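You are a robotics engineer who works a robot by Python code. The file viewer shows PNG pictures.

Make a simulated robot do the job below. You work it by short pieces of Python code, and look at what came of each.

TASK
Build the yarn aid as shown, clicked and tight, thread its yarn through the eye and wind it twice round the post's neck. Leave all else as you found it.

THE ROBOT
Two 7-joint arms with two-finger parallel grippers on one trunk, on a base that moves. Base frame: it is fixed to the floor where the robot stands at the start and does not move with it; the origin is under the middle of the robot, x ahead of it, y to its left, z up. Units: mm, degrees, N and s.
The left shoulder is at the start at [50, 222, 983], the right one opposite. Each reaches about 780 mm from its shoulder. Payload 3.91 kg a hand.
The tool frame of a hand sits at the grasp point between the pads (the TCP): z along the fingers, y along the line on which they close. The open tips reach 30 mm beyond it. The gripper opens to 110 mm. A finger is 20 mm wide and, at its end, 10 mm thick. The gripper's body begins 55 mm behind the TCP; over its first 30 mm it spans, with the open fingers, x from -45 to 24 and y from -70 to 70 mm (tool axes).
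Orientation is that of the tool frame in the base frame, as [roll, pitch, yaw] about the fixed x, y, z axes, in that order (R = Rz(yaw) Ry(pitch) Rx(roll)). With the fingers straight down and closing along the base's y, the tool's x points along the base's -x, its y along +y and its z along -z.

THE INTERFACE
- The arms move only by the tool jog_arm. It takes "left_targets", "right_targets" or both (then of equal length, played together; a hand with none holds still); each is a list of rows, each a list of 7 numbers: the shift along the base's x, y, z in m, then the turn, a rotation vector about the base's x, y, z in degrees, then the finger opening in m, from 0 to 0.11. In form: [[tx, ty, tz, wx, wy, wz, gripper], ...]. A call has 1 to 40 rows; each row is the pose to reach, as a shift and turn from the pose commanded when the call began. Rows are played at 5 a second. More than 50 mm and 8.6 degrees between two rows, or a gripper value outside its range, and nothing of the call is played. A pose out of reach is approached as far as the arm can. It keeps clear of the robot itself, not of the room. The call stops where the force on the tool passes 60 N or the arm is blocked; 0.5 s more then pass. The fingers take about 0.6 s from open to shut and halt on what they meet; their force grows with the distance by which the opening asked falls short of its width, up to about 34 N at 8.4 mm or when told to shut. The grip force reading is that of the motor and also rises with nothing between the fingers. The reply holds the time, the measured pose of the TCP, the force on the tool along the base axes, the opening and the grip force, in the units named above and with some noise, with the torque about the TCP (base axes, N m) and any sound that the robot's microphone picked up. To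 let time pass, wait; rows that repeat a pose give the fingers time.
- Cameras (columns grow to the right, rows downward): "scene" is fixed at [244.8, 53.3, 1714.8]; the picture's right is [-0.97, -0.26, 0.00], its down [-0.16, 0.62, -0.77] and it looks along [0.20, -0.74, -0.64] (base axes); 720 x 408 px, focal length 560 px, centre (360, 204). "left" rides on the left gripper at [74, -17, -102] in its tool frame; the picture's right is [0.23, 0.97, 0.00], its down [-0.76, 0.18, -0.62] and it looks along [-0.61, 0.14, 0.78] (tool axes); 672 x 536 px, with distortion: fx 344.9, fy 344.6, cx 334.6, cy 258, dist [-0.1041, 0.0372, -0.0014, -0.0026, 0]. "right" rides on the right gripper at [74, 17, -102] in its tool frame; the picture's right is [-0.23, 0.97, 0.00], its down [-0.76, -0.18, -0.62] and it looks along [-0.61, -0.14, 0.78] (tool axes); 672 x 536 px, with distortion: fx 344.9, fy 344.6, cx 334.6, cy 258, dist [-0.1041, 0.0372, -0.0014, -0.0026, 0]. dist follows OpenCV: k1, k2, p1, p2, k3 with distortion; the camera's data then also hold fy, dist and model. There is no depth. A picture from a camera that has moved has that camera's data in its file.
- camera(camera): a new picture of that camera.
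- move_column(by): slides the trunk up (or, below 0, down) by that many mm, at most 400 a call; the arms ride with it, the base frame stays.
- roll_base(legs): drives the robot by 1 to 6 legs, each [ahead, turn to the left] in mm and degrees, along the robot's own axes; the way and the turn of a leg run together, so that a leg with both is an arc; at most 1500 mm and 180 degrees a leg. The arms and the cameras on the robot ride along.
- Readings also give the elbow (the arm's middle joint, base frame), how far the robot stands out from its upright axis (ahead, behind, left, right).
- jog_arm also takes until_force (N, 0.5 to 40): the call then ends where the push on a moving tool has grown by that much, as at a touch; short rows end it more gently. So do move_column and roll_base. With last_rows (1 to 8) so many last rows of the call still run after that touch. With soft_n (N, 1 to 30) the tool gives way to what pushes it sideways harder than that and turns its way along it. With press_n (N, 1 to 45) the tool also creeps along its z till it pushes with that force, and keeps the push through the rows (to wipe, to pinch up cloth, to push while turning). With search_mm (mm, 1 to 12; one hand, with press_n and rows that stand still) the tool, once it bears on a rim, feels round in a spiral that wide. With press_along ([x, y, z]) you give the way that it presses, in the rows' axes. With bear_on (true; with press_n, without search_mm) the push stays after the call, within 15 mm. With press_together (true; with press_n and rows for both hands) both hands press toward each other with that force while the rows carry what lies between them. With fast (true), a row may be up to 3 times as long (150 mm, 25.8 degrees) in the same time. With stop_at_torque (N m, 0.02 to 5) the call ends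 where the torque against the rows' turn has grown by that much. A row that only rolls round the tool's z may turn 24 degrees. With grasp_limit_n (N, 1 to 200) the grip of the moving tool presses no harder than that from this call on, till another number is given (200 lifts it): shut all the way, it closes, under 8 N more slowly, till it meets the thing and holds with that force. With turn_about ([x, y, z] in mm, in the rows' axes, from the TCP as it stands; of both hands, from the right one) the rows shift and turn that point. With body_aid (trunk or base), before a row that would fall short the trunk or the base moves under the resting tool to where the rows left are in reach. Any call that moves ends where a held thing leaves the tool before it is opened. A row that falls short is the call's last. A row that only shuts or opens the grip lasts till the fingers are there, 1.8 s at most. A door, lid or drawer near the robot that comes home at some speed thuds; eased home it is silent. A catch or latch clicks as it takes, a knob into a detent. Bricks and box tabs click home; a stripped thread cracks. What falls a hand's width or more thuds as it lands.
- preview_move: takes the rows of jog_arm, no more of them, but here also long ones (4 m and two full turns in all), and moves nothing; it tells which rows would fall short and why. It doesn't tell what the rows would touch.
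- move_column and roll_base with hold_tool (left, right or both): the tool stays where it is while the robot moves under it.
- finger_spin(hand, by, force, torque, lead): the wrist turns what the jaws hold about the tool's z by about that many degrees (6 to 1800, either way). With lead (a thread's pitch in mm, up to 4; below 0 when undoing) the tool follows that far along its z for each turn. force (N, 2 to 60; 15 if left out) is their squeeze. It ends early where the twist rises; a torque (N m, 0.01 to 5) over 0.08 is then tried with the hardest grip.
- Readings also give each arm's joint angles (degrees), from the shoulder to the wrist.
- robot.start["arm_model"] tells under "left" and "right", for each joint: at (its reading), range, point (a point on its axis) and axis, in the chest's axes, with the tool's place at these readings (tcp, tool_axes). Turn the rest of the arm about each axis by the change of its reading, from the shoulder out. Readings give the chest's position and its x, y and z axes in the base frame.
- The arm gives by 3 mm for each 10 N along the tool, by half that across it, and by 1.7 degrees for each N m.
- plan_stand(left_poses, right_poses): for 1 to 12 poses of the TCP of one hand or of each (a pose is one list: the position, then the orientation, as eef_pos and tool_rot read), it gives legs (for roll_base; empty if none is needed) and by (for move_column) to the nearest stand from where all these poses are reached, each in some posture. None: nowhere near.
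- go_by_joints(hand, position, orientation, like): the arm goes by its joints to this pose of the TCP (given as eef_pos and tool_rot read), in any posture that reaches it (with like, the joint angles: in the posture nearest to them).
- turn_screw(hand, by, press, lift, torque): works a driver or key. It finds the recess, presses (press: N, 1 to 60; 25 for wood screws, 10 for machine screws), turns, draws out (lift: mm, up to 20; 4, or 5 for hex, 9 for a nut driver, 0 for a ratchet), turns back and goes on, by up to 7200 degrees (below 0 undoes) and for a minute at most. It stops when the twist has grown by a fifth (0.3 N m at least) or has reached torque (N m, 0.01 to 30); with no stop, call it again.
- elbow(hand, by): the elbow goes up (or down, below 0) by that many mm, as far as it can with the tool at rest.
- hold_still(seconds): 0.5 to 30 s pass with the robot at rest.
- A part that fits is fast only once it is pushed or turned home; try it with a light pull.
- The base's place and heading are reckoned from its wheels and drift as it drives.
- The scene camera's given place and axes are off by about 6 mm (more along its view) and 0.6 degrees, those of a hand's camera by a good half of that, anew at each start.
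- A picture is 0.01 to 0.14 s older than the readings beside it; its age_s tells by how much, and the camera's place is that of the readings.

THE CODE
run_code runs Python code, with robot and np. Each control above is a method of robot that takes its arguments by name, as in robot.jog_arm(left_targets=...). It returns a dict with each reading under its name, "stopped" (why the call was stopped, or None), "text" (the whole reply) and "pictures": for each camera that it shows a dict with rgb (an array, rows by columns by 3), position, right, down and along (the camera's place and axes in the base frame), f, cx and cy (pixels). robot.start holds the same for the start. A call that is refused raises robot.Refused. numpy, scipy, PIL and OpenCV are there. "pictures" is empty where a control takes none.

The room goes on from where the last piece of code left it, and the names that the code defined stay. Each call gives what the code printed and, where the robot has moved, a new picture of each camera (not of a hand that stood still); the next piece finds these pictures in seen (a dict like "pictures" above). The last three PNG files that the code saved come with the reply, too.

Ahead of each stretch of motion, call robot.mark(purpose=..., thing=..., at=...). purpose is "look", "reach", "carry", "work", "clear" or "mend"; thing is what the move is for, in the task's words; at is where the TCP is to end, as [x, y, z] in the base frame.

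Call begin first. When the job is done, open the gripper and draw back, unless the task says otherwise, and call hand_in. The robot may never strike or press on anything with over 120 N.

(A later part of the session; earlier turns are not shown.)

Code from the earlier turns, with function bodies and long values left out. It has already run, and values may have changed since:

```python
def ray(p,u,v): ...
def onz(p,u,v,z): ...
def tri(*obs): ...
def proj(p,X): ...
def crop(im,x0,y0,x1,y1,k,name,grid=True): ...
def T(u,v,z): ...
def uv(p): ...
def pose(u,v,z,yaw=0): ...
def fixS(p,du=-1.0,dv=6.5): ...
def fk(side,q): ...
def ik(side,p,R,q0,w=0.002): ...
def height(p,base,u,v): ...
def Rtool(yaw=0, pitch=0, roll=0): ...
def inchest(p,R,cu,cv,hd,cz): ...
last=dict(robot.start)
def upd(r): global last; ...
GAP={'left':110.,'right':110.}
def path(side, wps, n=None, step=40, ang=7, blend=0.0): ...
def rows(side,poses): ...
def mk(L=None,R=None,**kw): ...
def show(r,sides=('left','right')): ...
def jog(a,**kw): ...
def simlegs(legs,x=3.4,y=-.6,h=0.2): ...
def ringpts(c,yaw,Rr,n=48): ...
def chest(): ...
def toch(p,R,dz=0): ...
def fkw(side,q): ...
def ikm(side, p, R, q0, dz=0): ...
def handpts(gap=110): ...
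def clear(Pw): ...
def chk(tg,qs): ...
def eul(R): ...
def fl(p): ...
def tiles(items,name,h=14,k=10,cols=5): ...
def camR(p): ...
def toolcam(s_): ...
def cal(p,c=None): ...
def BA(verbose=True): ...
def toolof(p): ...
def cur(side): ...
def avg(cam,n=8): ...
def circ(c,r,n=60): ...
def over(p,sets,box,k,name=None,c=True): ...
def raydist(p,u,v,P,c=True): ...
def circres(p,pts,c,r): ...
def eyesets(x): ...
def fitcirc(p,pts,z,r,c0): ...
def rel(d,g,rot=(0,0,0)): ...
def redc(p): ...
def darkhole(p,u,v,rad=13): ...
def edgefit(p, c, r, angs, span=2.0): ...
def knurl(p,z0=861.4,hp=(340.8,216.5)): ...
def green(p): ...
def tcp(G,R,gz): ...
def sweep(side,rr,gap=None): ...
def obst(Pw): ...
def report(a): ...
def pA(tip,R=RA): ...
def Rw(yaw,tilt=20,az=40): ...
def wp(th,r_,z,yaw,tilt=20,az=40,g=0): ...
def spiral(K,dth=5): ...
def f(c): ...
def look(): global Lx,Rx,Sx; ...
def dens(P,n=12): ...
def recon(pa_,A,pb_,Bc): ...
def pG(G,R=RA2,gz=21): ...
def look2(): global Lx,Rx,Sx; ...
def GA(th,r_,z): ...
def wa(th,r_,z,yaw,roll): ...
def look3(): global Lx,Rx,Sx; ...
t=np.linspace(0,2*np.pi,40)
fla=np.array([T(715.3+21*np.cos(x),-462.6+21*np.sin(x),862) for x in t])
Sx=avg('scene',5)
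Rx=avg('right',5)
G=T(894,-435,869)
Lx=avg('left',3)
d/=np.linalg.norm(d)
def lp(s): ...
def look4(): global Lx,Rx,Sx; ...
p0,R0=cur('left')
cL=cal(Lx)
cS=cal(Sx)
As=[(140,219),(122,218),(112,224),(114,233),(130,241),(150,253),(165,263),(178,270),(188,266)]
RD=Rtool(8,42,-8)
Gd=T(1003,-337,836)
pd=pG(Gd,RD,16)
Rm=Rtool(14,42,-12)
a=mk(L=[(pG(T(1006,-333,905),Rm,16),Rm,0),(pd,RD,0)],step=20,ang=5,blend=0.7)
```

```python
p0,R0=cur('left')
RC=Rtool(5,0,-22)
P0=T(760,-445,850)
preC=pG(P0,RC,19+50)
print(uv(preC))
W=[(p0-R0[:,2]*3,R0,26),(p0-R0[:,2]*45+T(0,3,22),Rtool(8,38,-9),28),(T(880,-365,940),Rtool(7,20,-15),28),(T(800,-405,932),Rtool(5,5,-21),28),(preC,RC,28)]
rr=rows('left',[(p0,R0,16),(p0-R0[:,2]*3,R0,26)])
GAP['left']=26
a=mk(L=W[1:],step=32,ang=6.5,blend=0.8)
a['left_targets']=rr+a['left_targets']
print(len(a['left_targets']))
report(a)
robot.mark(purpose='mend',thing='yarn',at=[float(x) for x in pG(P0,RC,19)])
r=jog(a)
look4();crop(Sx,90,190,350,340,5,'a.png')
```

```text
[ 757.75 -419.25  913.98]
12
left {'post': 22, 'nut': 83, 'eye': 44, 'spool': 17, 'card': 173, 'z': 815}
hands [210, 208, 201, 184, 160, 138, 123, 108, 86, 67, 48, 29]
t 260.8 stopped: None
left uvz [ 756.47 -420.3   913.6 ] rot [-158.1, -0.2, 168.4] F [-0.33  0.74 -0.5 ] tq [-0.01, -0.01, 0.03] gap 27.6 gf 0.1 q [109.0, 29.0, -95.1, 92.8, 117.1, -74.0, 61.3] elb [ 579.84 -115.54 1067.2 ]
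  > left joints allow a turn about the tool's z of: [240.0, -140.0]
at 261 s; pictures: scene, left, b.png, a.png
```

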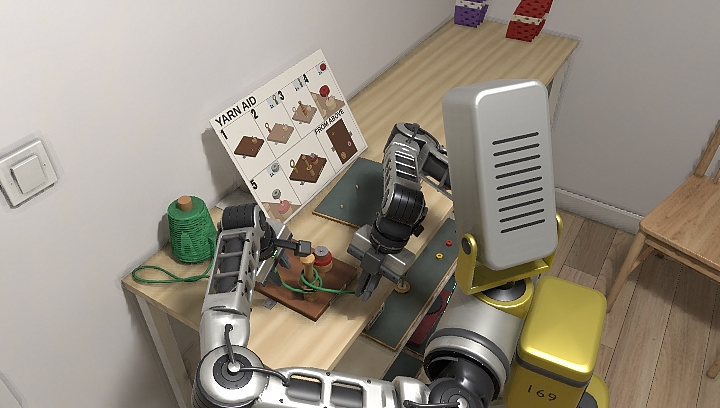

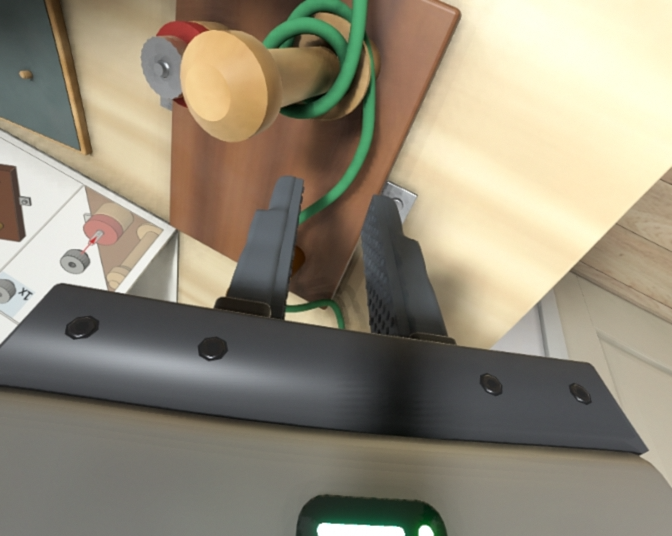

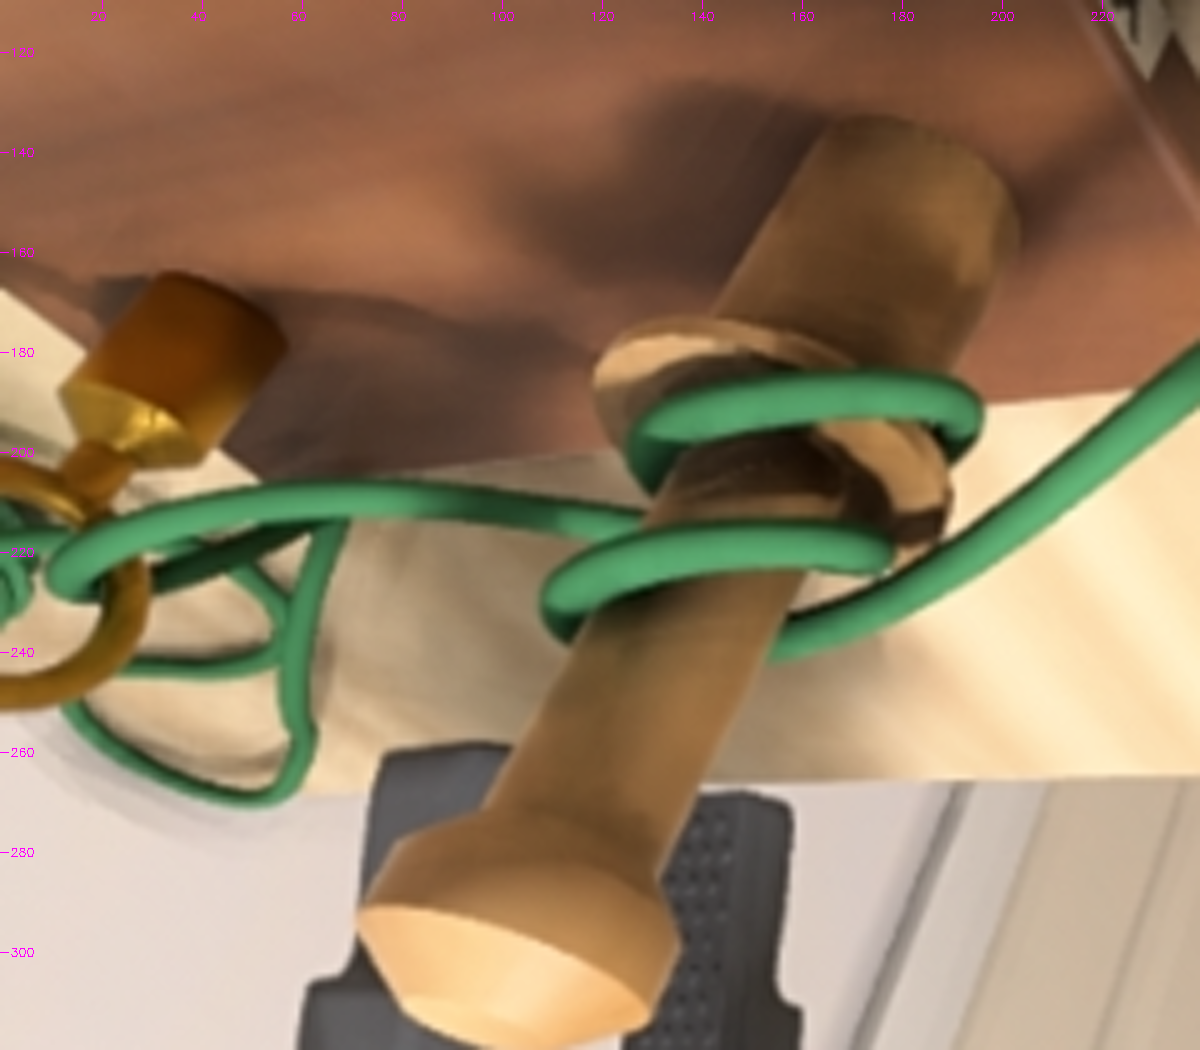

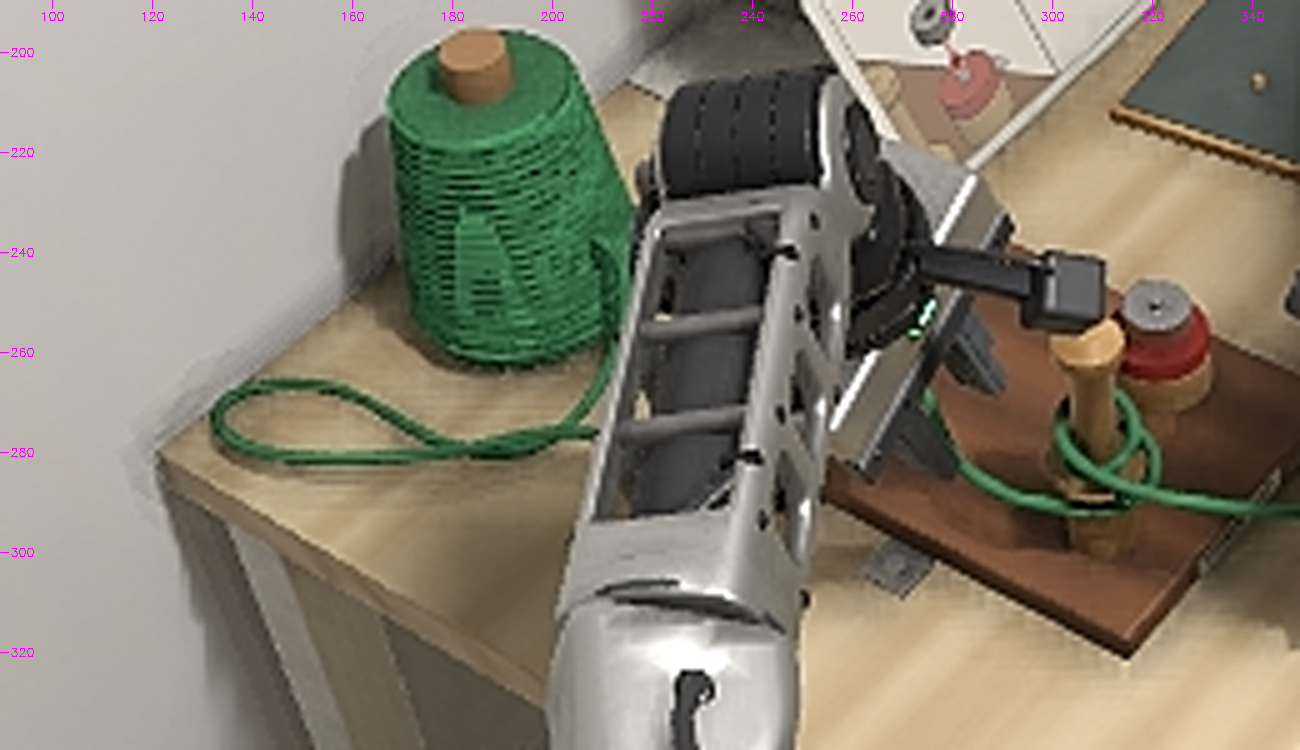

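```python
crop(Lx,230,0,440,240,5,'a.png');crop(Sx,265,245,345,310,14,'b.png')
def cross(pa,As,pb,Bp):
    ca,cb=cal(pa),cal(pb);Bd=dens(Bp)
    for s_ in As:
        es=[];Xs=[]
        o,dd=ray(ca,*s_)
        for b in Bd:
            X,e=tri((ca,*s_),(cb,*b));o2,d2=ray(cb,*b);n=np.cross(dd,d2);es.append((o2-o)@n/np.linalg.norm(n));Xs.append(X)
        es=np.array(es);idx=[i for i in range(1,len(es)) if es[i]*es[i-1]<=0] or [int(np.argmin(abs(es)))]
        print(s_,[(Bd[i].round(0).tolist(),uv(Xs[i]).round(0).tolist(),round(float(es[i]),1)) for i in idx])
Al=[(372,75),(369,110),(366,140),(355,168),(338,190),(318,207),(303,217)]
Br=[(12,225),(25,217),(45,211),(70,208.5),(95,210.5),(115,213),(130,215)]
Bs=[(275,269),(278,276),(283,283.5),(289,288),(296,290.5),(303,291.5),(310,291),(316,289)]
cross(Lx,Al,Rx,Br);print();cross(Sx,Bs,Rx,Br);print();cross(Lx,Al,Sx,Bs)
```

```text
(372, 75) [([130.0, 215.0], [719.0, -451.0, 869.0], 32.6)]
(369, 110) [([130.0, 215.0], [732.0, -447.0, 863.0], 26.7)]
(366, 140) [([130.0, 215.0], [745.0, -442.0, 856.0], 20.6)]
(355, 168) [([130.0, 215.0], [758.0, -439.0, 851.0], 10.2)]
(338, 190) [([126.0, 214.0], [770.0, -440.0, 850.0], -0.1)]
(318, 207) [([104.0, 212.0], [784.0, -446.0, 852.0], -0.4)]
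(303, 217) [([88.0, 210.0], [793.0, -452.0, 854.0], -0.9)]

(275, 269) [([75.0, 209.0], [798.0, -457.0, 857.0], -0.7)]
(278, 276) [([102.0, 211.0], [783.0, -448.0, 853.0], -0.7)]
(283, 283.5) [([130.0, 215.0], [765.0, -439.0, 851.0], 1.4)]
(289, 288) [([130.0, 215.0], [754.0, -441.0, 851.0], 14.4)]
(296, 290.5) [([130.0, 215.0], [741.0, -446.0, 854.0], 24.2)]
(303, 291.5) [([130.0, 215.0], [728.0, -451.0, 858.0], 31.1)]
(310, 291) [([130.0, 215.0], [716.0, -457.0, 864.0], 35.2)]
(316, 289) [([130.0, 215.0], [706.0, -464.0, 870.0], 35.8)]

(372, 75) [([305.0, 292.0], [710.0, -442.0, 856.0], 0.8)]
(369, 110) [([298.0, 291.0], [725.0, -439.0, 852.0], 0.2)]
(366, 140) [([292.0, 289.0], [738.0, -435.0, 853.0], 0.2)]
(355, 168) [([286.0, 286.0], [753.0, -435.0, 853.0], 0.6)]
(338, 190) [([281.0, 282.0], [768.0, -439.0, 854.0], 0.3)]
(318, 207) [([278.0, 277.0], [781.0, -446.0, 856.0], 0.8)]
(303, 217) [([276.0, 273.0], [791.0, -451.0, 857.0], 1.0)]
at 261 s; pictures: a.png, b.png
```

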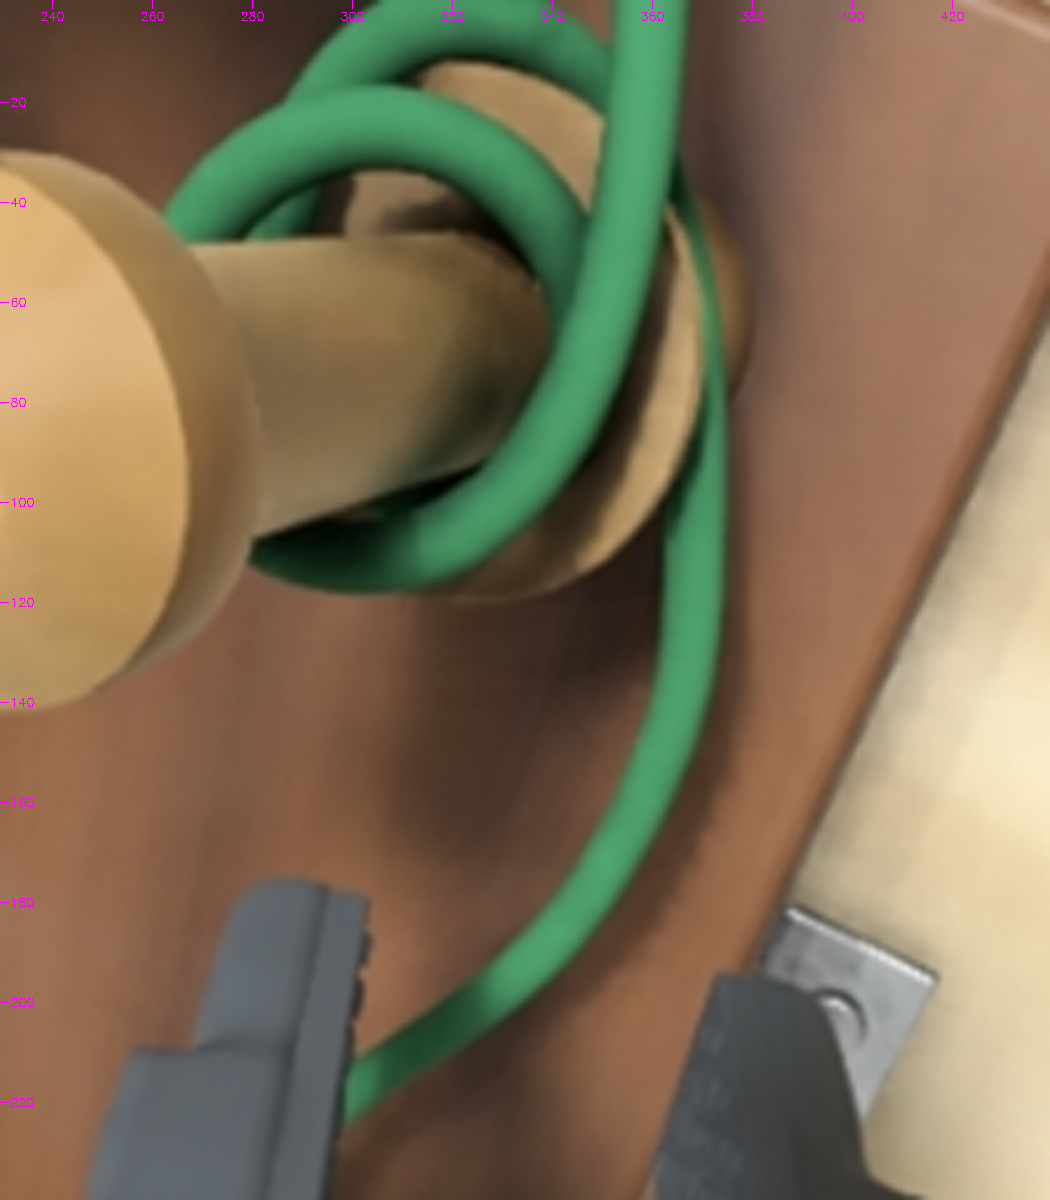

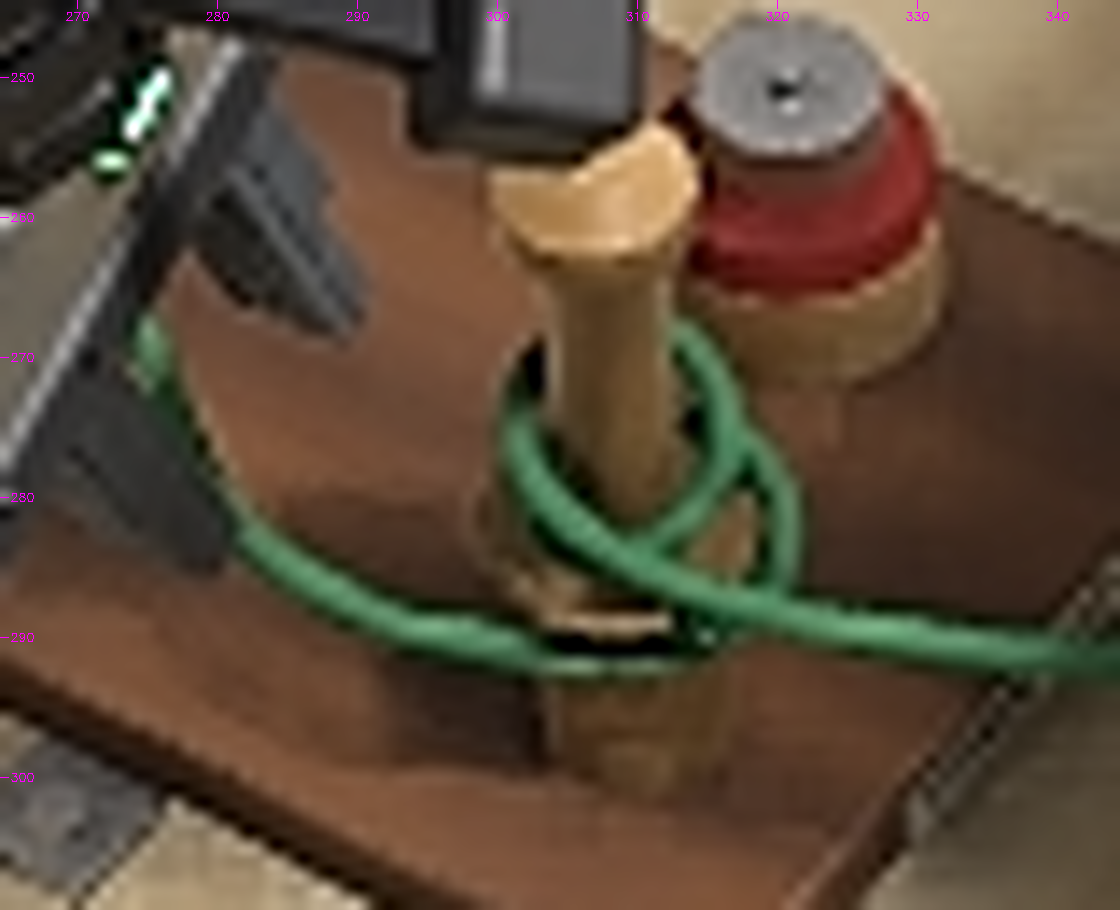

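```python
RE=Rtool(0,0,-36)
P0=T(753,-436,851)
pg=pG(P0,RE,18)
a=mk(L=[(pG(P0,Rtool(2,0,-31),18+26),Rtool(2,0,-31),26),(pg,RE,22)],step=16,ang=5,blend=0.4)
a['left_targets']+=rows('left',[(pg,RE,0),(pg,RE,0)])
report(a)
robot.mark(purpose='mend',thing='yarn',at=[float(x) for x in pg])
for nm,P_,R_ in[('P1',(742,-421,860),Rtool(8,0,-36)),('P2',(738,-421,890),Rtool(8,0,-36)),('P3',(758,-446,874),Rtool(-3,0,-36))]:
    p=pG(T(*P_),R_,18);W_=p+handpts(5)@R_.T;pr,Rr=cur('right');from scipy.spatial.distance import cdist
    print(nm,obst(W_),cdist(W_,pr+handpts(5)@Rr.T).min().round(),ikm('left',p,R_,np.array(last['left_joint angles'],float))[1:])
```

```text
left {'post': 7, 'nut': 64, 'eye': 78, 'spool': 183, 'card': 194, 'z': 828}
hands [33, 44, 50, 57, 57, 57]
P1 {'post': 8, 'nut': 86, 'eye': 95, 'spool': 195, 'card': 216, 'z': 842} 51.0 (np.float64(1.170196660743282e-05), np.float64(39.36238544699167))
P2 {'post': 13, 'nut': 95, 'eye': 103, 'spool': 206, 'card': 230, 'z': 872} 47.0 (np.float64(1.0323047730246177e-05), np.float64(39.559036044004145))
P3 {'post': 13, 'nut': 67, 'eye': 80, 'spool': 179, 'card': 196, 'z': 856} 44.0 (np.float64(8.234718653802425e-06), np.float64(42.947498420262065))
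at 261 s; pictures: none, as the robot has not moved
```

```python
P0=T(756,-437,851)
pg=pG(P0,RE,18)
a=mk(L=[(pG(P0,Rtool(1,0,-32),18+26),Rtool(1,0,-32),26),(pg,RE,22)],step=16,ang=5,blend=0.4)
a['left_targets']+=rows('left',[(pg,RE,0),(pg,RE,0)])
report(a)
robot.mark(purpose='mend',thing='yarn',at=[float(x) for x in pg])
r=jog(a,grasp_limit_n=12)
look4();crop(Lx,200,0,460,300,4,'a.png')
```

```text
left {'post': 10, 'nut': 63, 'eye': 75, 'spool': 180, 'card': 191, 'z': 828}
hands [34, 46, 52, 56, 56, 56]
t 263.9 stopped: None
left uvz [ 757.64 -427.99  865.8 ] rot [-144.0, -0.5, 162.8] F [-0.16 -0.15  0.2 ] tq [0.01, -0.02, 0.03] gap 4.9 gf 14.2 q [96.3, 34.7, -91.6, 95.4, 118.5, -63.1, 48.9] elb [ 575.68  -90.68 1011.9 ]
  > left joints allow a turn about the tool's z of: [220.0, -150.0]
at 264 s; pictures: scene, left, b.png, a.png
```

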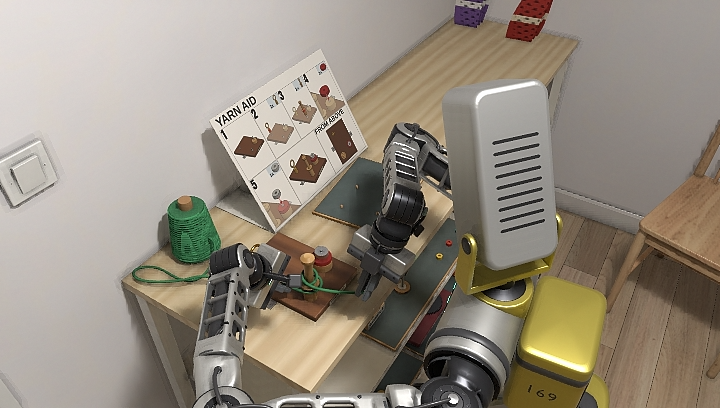

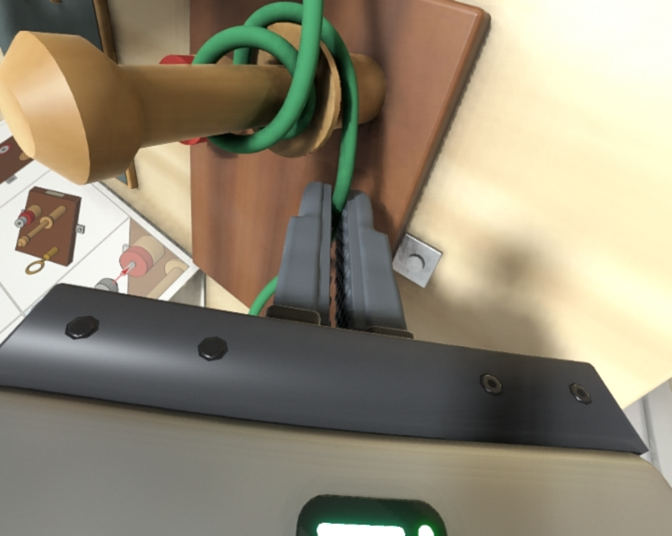

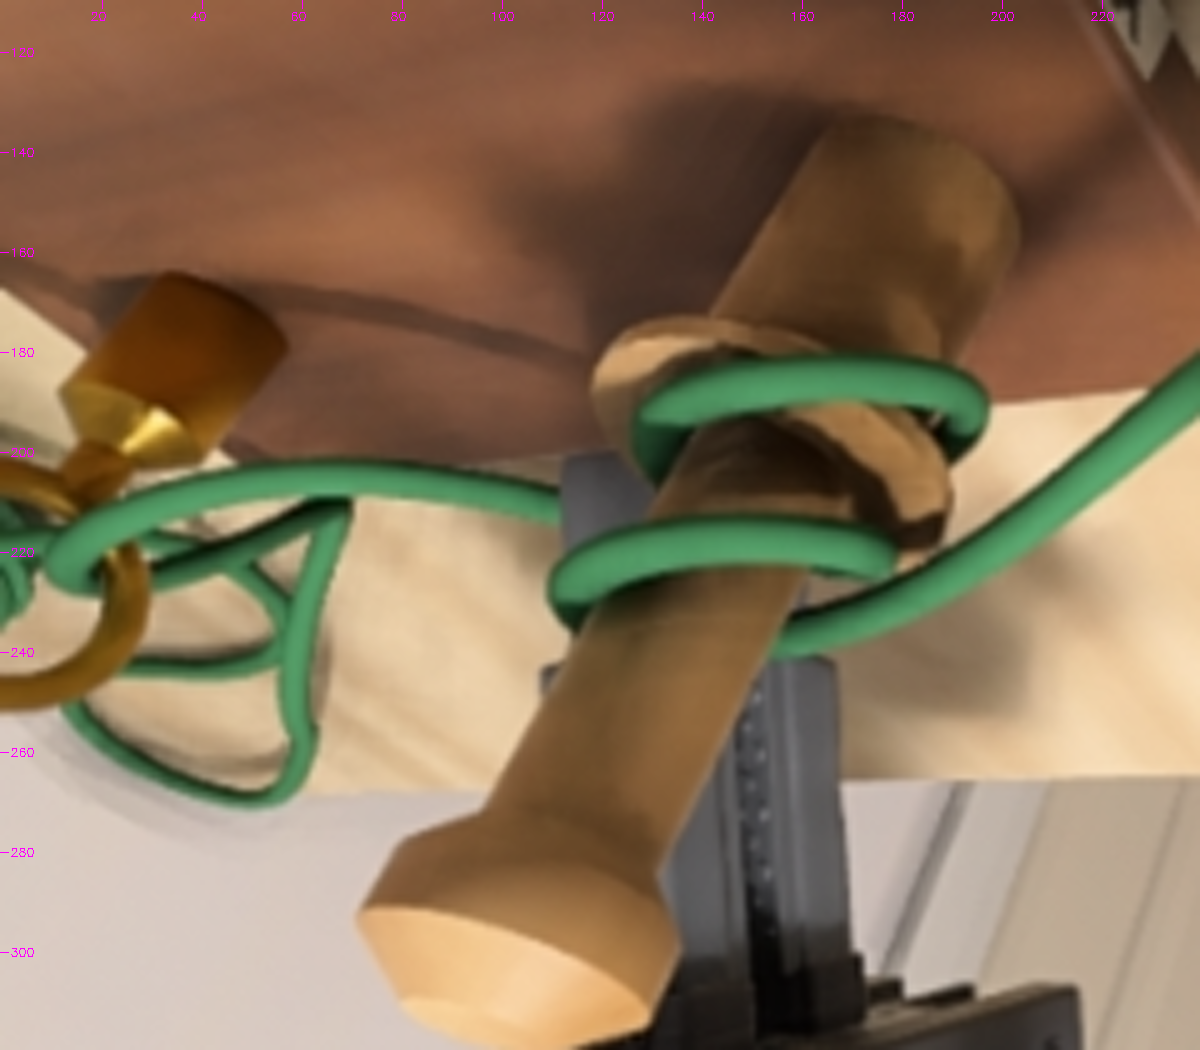

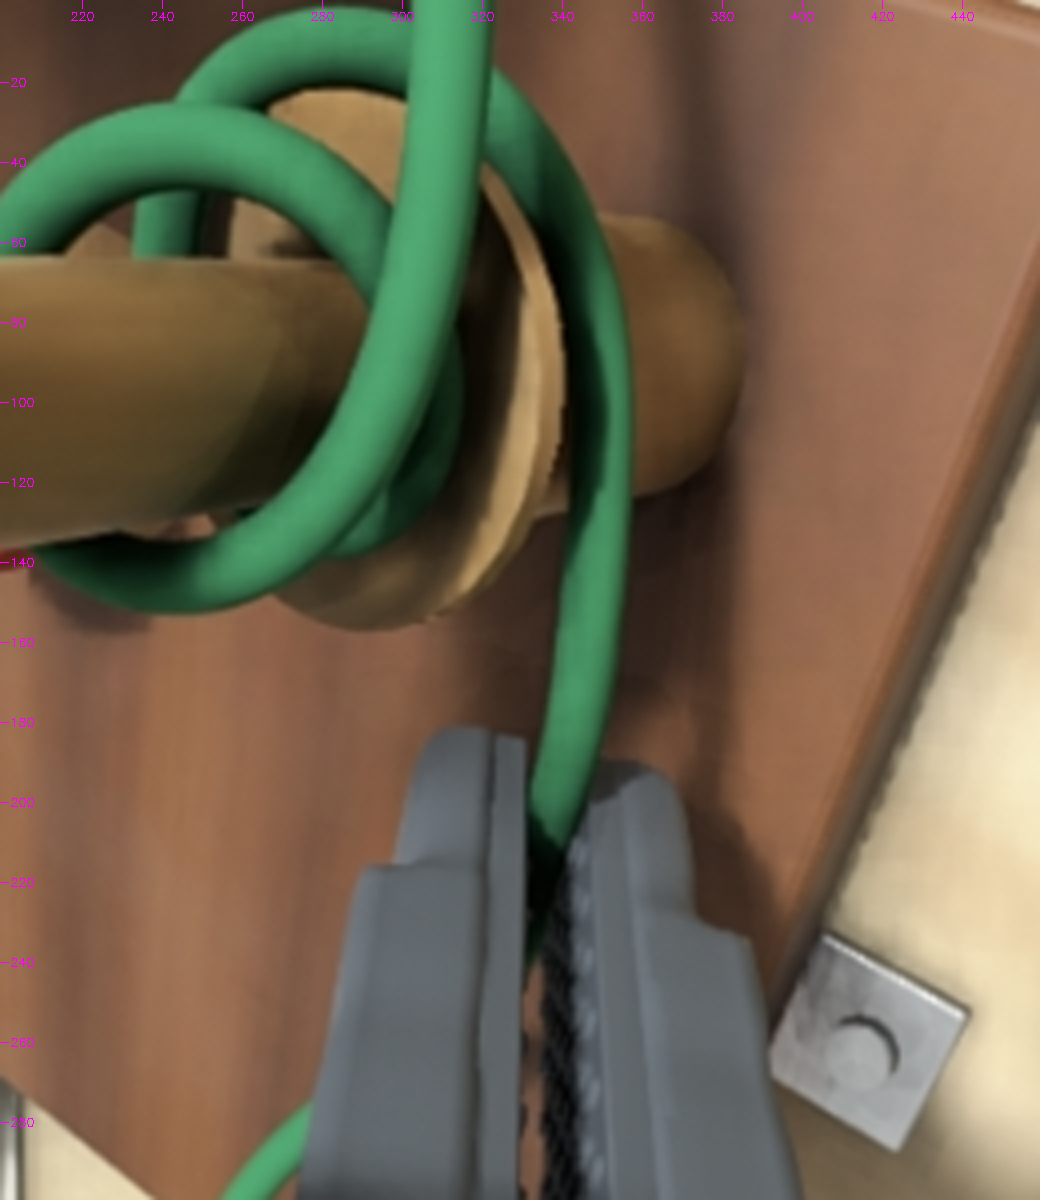

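```python
R1=Rtool(8,0,-36)
pr,Rr=cur('right')
a=mk(L=[(pG(T(745,-420,856),R1,18),R1,0),(pG(T(741,-417,868),R1,18),R1,0),(pG(T(743,-422,886),R1,18),R1,0)],R=[(pr+T(0,0,18),Rr,0)],n=7,blend=0.2)
report(a)
robot.mark(purpose='mend',thing='yarn',at=[float(x) for x in pG(T(743,-422,886),R1,18)])
r=jog(a,until_force=4)
look4();crop(Lx,150,0,450,300,4,'a.png')
```

```text
left {'post': 10, 'nut': 75, 'eye': 80, 'spool': 182, 'card': 199, 'z': 836}
right {'post': 74, 'nut': 136, 'eye': 227, 'spool': 338, 'card': 315, 'z': 882}
hands [57, 59, 60, 59, 58, 53, 48]
t 266.5 stopped: None
left uvz [ 741.45 -412.09  900.4 ] rot [-144.1, -0.1, 171.4] F [-1.19 -0.57 -1.1 ] tq [0.01, -0.01, 0.02] gap 4.9 gf 14.4 q [101.8, 40.2, -91.8, 103.6, 116.2, -61.0, 62.0] elb [ 552.96  -70.8  1036.6 ]
right uvz [ 590.44 -476.9   930.8 ] rot [-168.1, 16.4, -105.2] F [ 0.27  0.5  -0.3 ] tq [-0.02, -0.01, 0.03] gap 4.4 gf 22.1 q [97.8, 22.8, -66.9, 132.0, -84.9, 94.9, -153.2] elb [ 673.57 -783.04 1029.7 ]
  > left joints allow a turn about the tool's z of: [240.0, -140.0]
  > right joints allow a turn about the tool's z of: [330.0, -20.0]
at 266 s; pictures: scene, right, left, b.png, a.png
```

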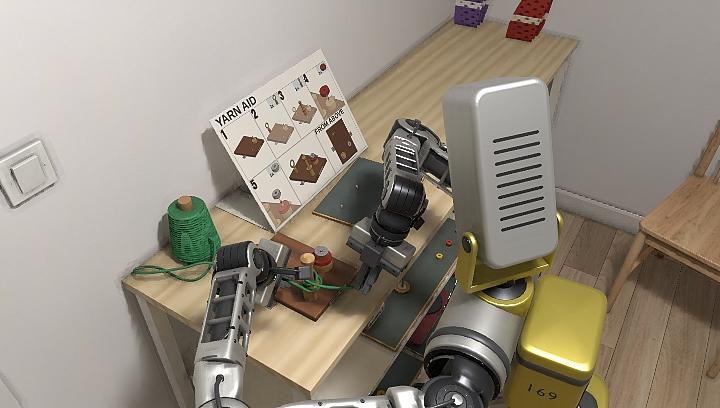

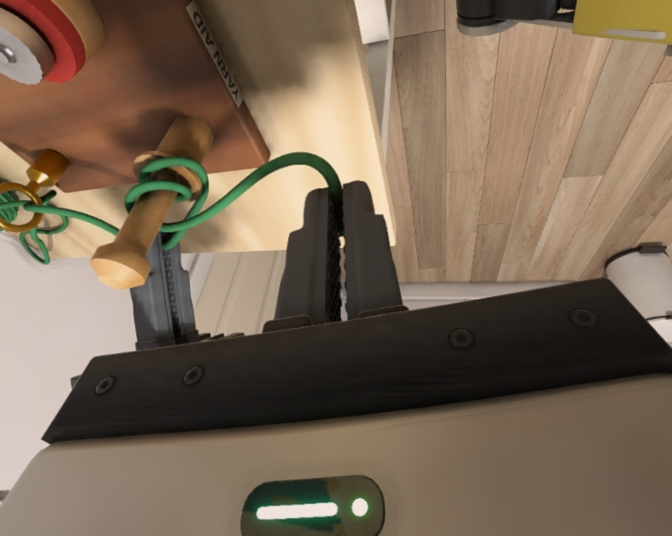

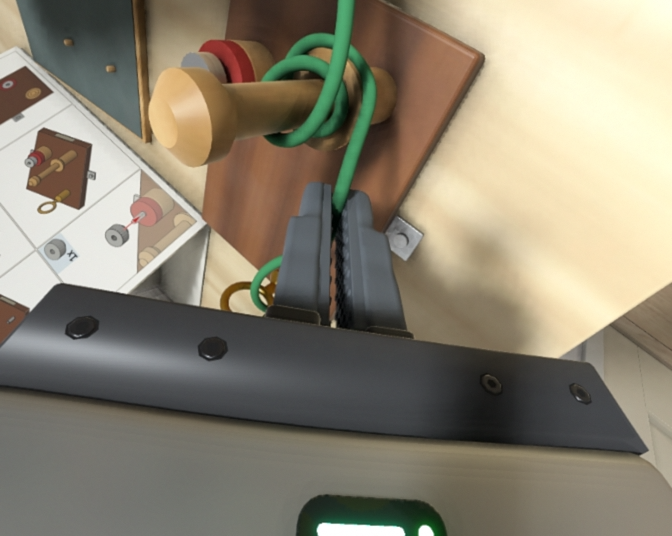

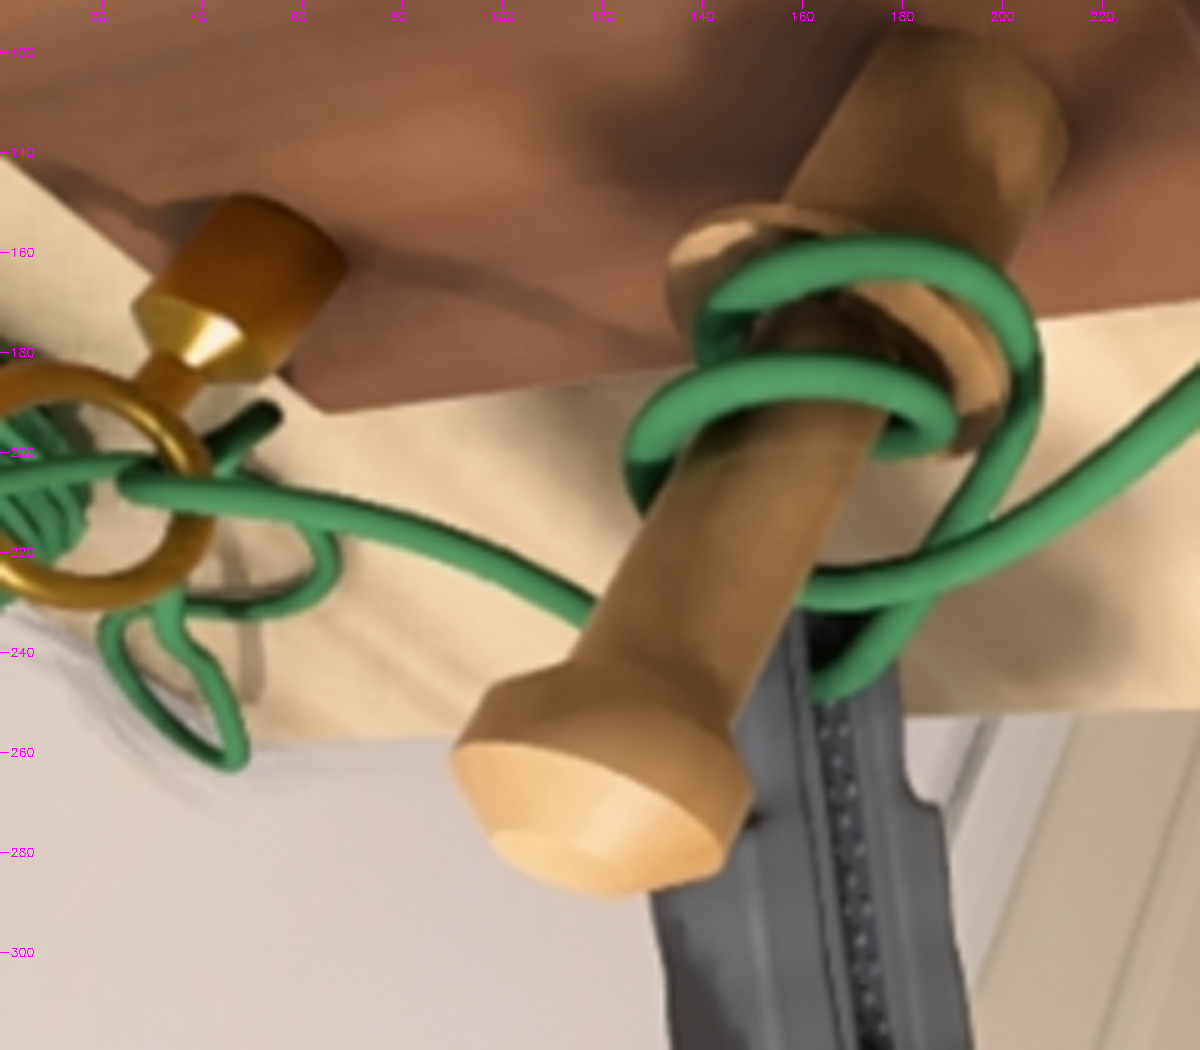

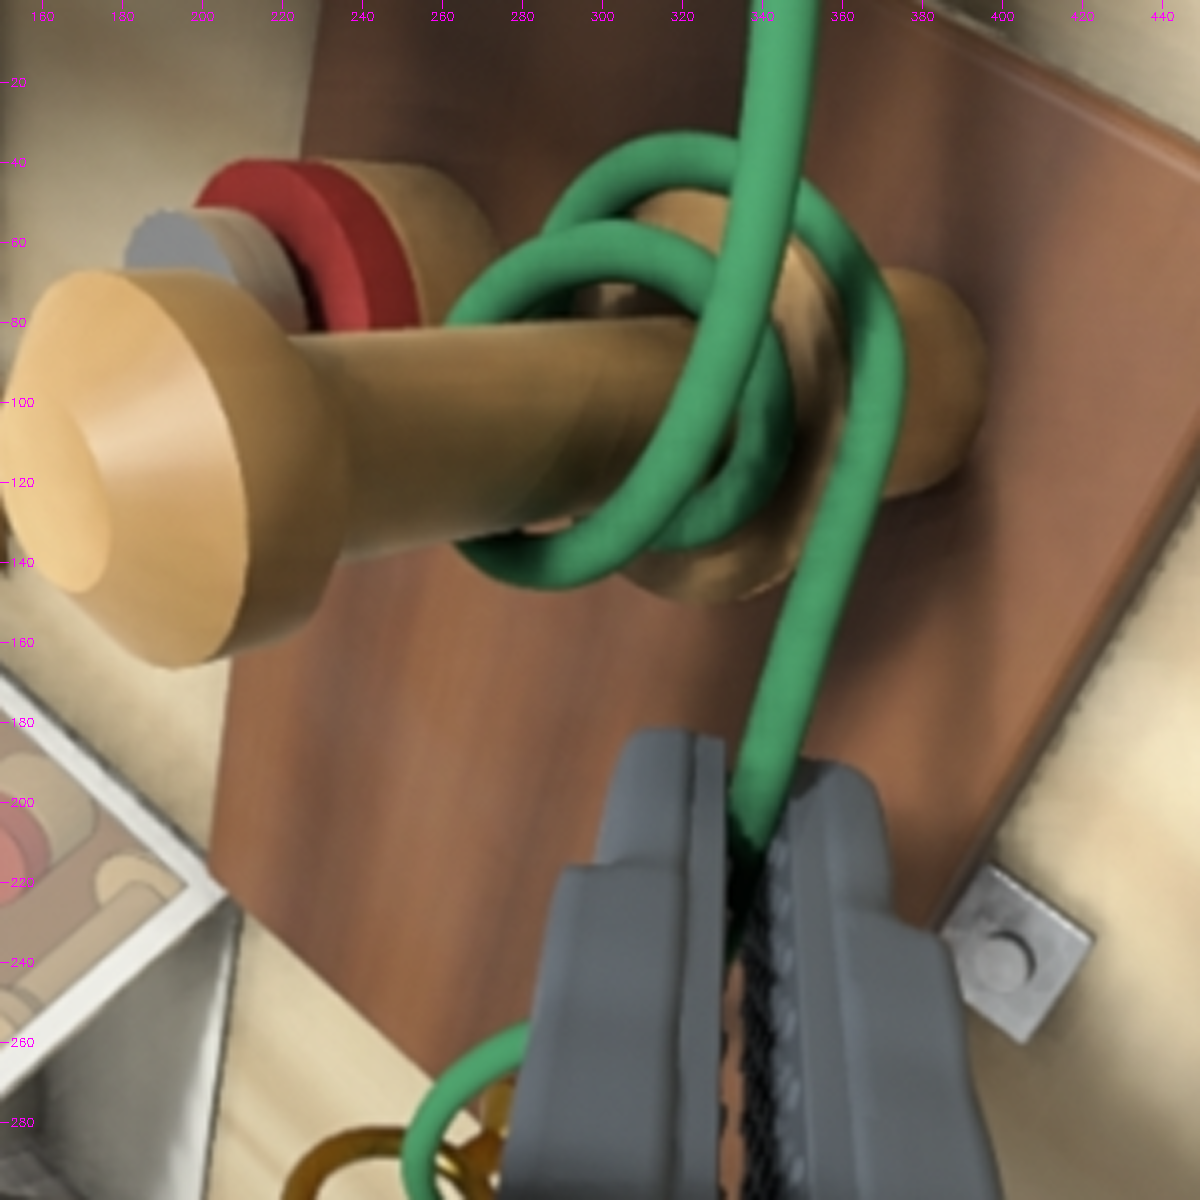

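```python
Al=[(292,57),(305,43),(322,39),(345,48),(362,65),(370,90),(366,120),(356,155)]
Br=[(143,168),(152,164),(165,161),(183,160),(198,167),(204,181),(202,196),(193,212),(181,232),(168,245)]
cross(Lx,Al,Rx,Br)
fl2=np.array([T(715.3+24*np.cos(x),-462.6+24*np.sin(x),865) for x in t])
over(Rx,[fla,fl2],(100,120,240,260),7,'a.png');over(Lx,[fla,fl2],(240,10,400,170),6,'b.png')
```

```text
(292, 57) [([164.0, 161.0], [704.0, -479.0, 867.0], -0.3), ([183.0, 230.0], [694.0, -454.0, 898.0], 0.4)]
(305, 43) [([178.0, 160.0], [697.0, -477.0, 864.0], -0.2), ([190.0, 217.0], [690.0, -456.0, 891.0], 0.4)]
(322, 39) [([190.0, 162.0], [693.0, -471.0, 861.0], -0.1), ([198.0, 204.0], [688.0, -457.0, 882.0], 0.1)]
(345, 48) [([203.0, 175.0], [692.0, -460.0, 861.0], -0.1), ([204.0, 187.0], [691.0, -456.0, 867.0], 0.1)]
(362, 65) [([204.0, 180.0], [696.0, -453.0, 857.0], 1.9)]
(370, 90) [([202.0, 174.0], [704.0, -450.0, 847.0], -0.1), ([204.0, 187.0], [702.0, -446.0, 855.0], 0.0)]
(366, 120) [([188.0, 161.0], [721.0, -452.0, 834.0], -0.8), ([196.0, 207.0], [710.0, -437.0, 865.0], 0.0)]
(356, 155) [([167.0, 161.0], [742.0, -451.0, 829.0], -0.3), ([185.0, 227.0], [720.0, -431.0, 876.0], 0.0)]
at 266 s; pictures: a.png, b.png
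```

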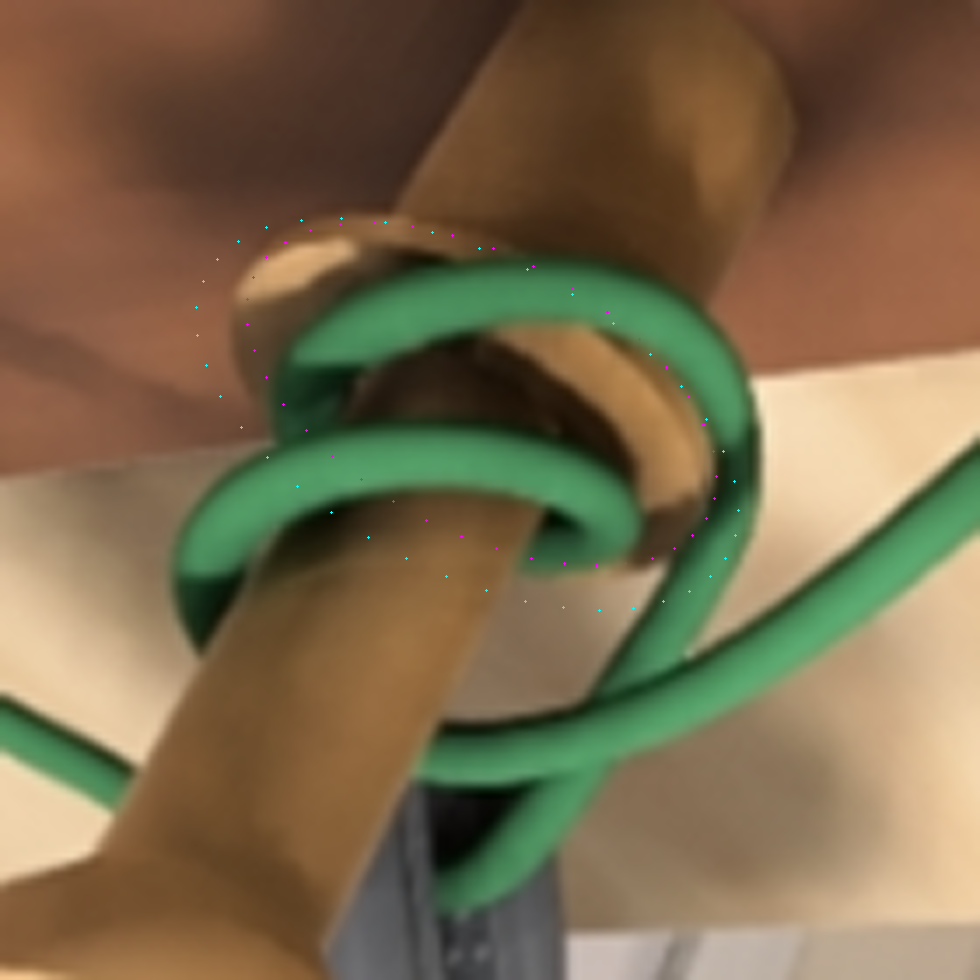

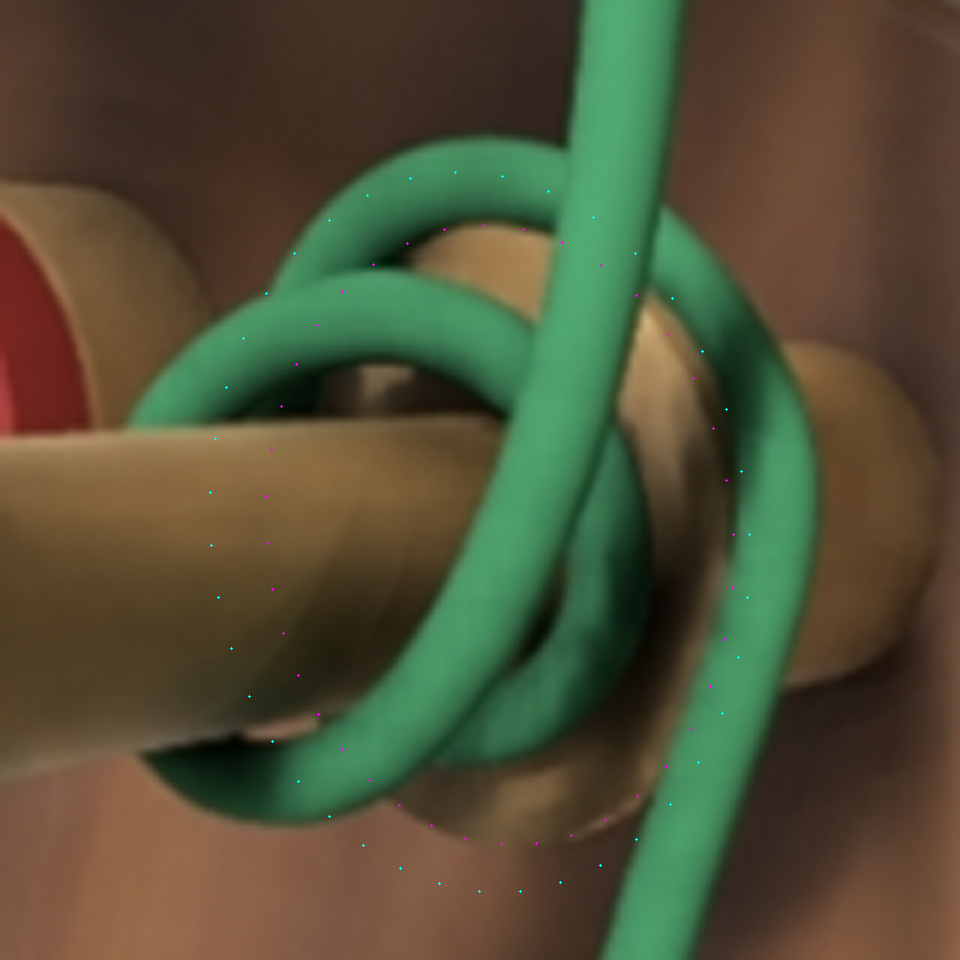

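```python
R2=Rtool(16,0,-36)
pe=pG(T(722,-414,892),R2,18)
a=mk(L=[(pG(T(730,-418,885),Rtool(12,0,-36),18),Rtool(12,0,-36),0),(pe,R2,0)],n=4,blend=0.2)
report(a)
robot.mark(purpose='mend',thing='yarn',at=[float(x) for x in pe])
r=jog(a,until_force=4)
look4();over(Rx,[fla,fl2],(100,120,240,260),7,'a.png');over(Lx,[fla,fl2],(200,10,420,230),5,'b.png')
```

```text
left {'post': 14, 'nut': 95, 'eye': 104, 'spool': 206, 'card': 231, 'z': 869}
hands [44, 43, 41, 39]
t 267.9 stopped: None
left uvz [ 719.98 -403.94  906.9 ] rot [-143.8, 0.3, 178.9] F [-0.12  0.07 -0.8 ] tq [0.02, 0.01, -0.03] gap 4.9 gf 14.1 q [106.7, 45.2, -94.8, 112.6, 112.5, -56.8, 74.1] elb [ 533.4   -53.41 1045.2 ]
  > left joints allow a turn about the tool's z of: [250.0, -130.0]
at 268 s; pictures: scene, left, a.png, b.png
```

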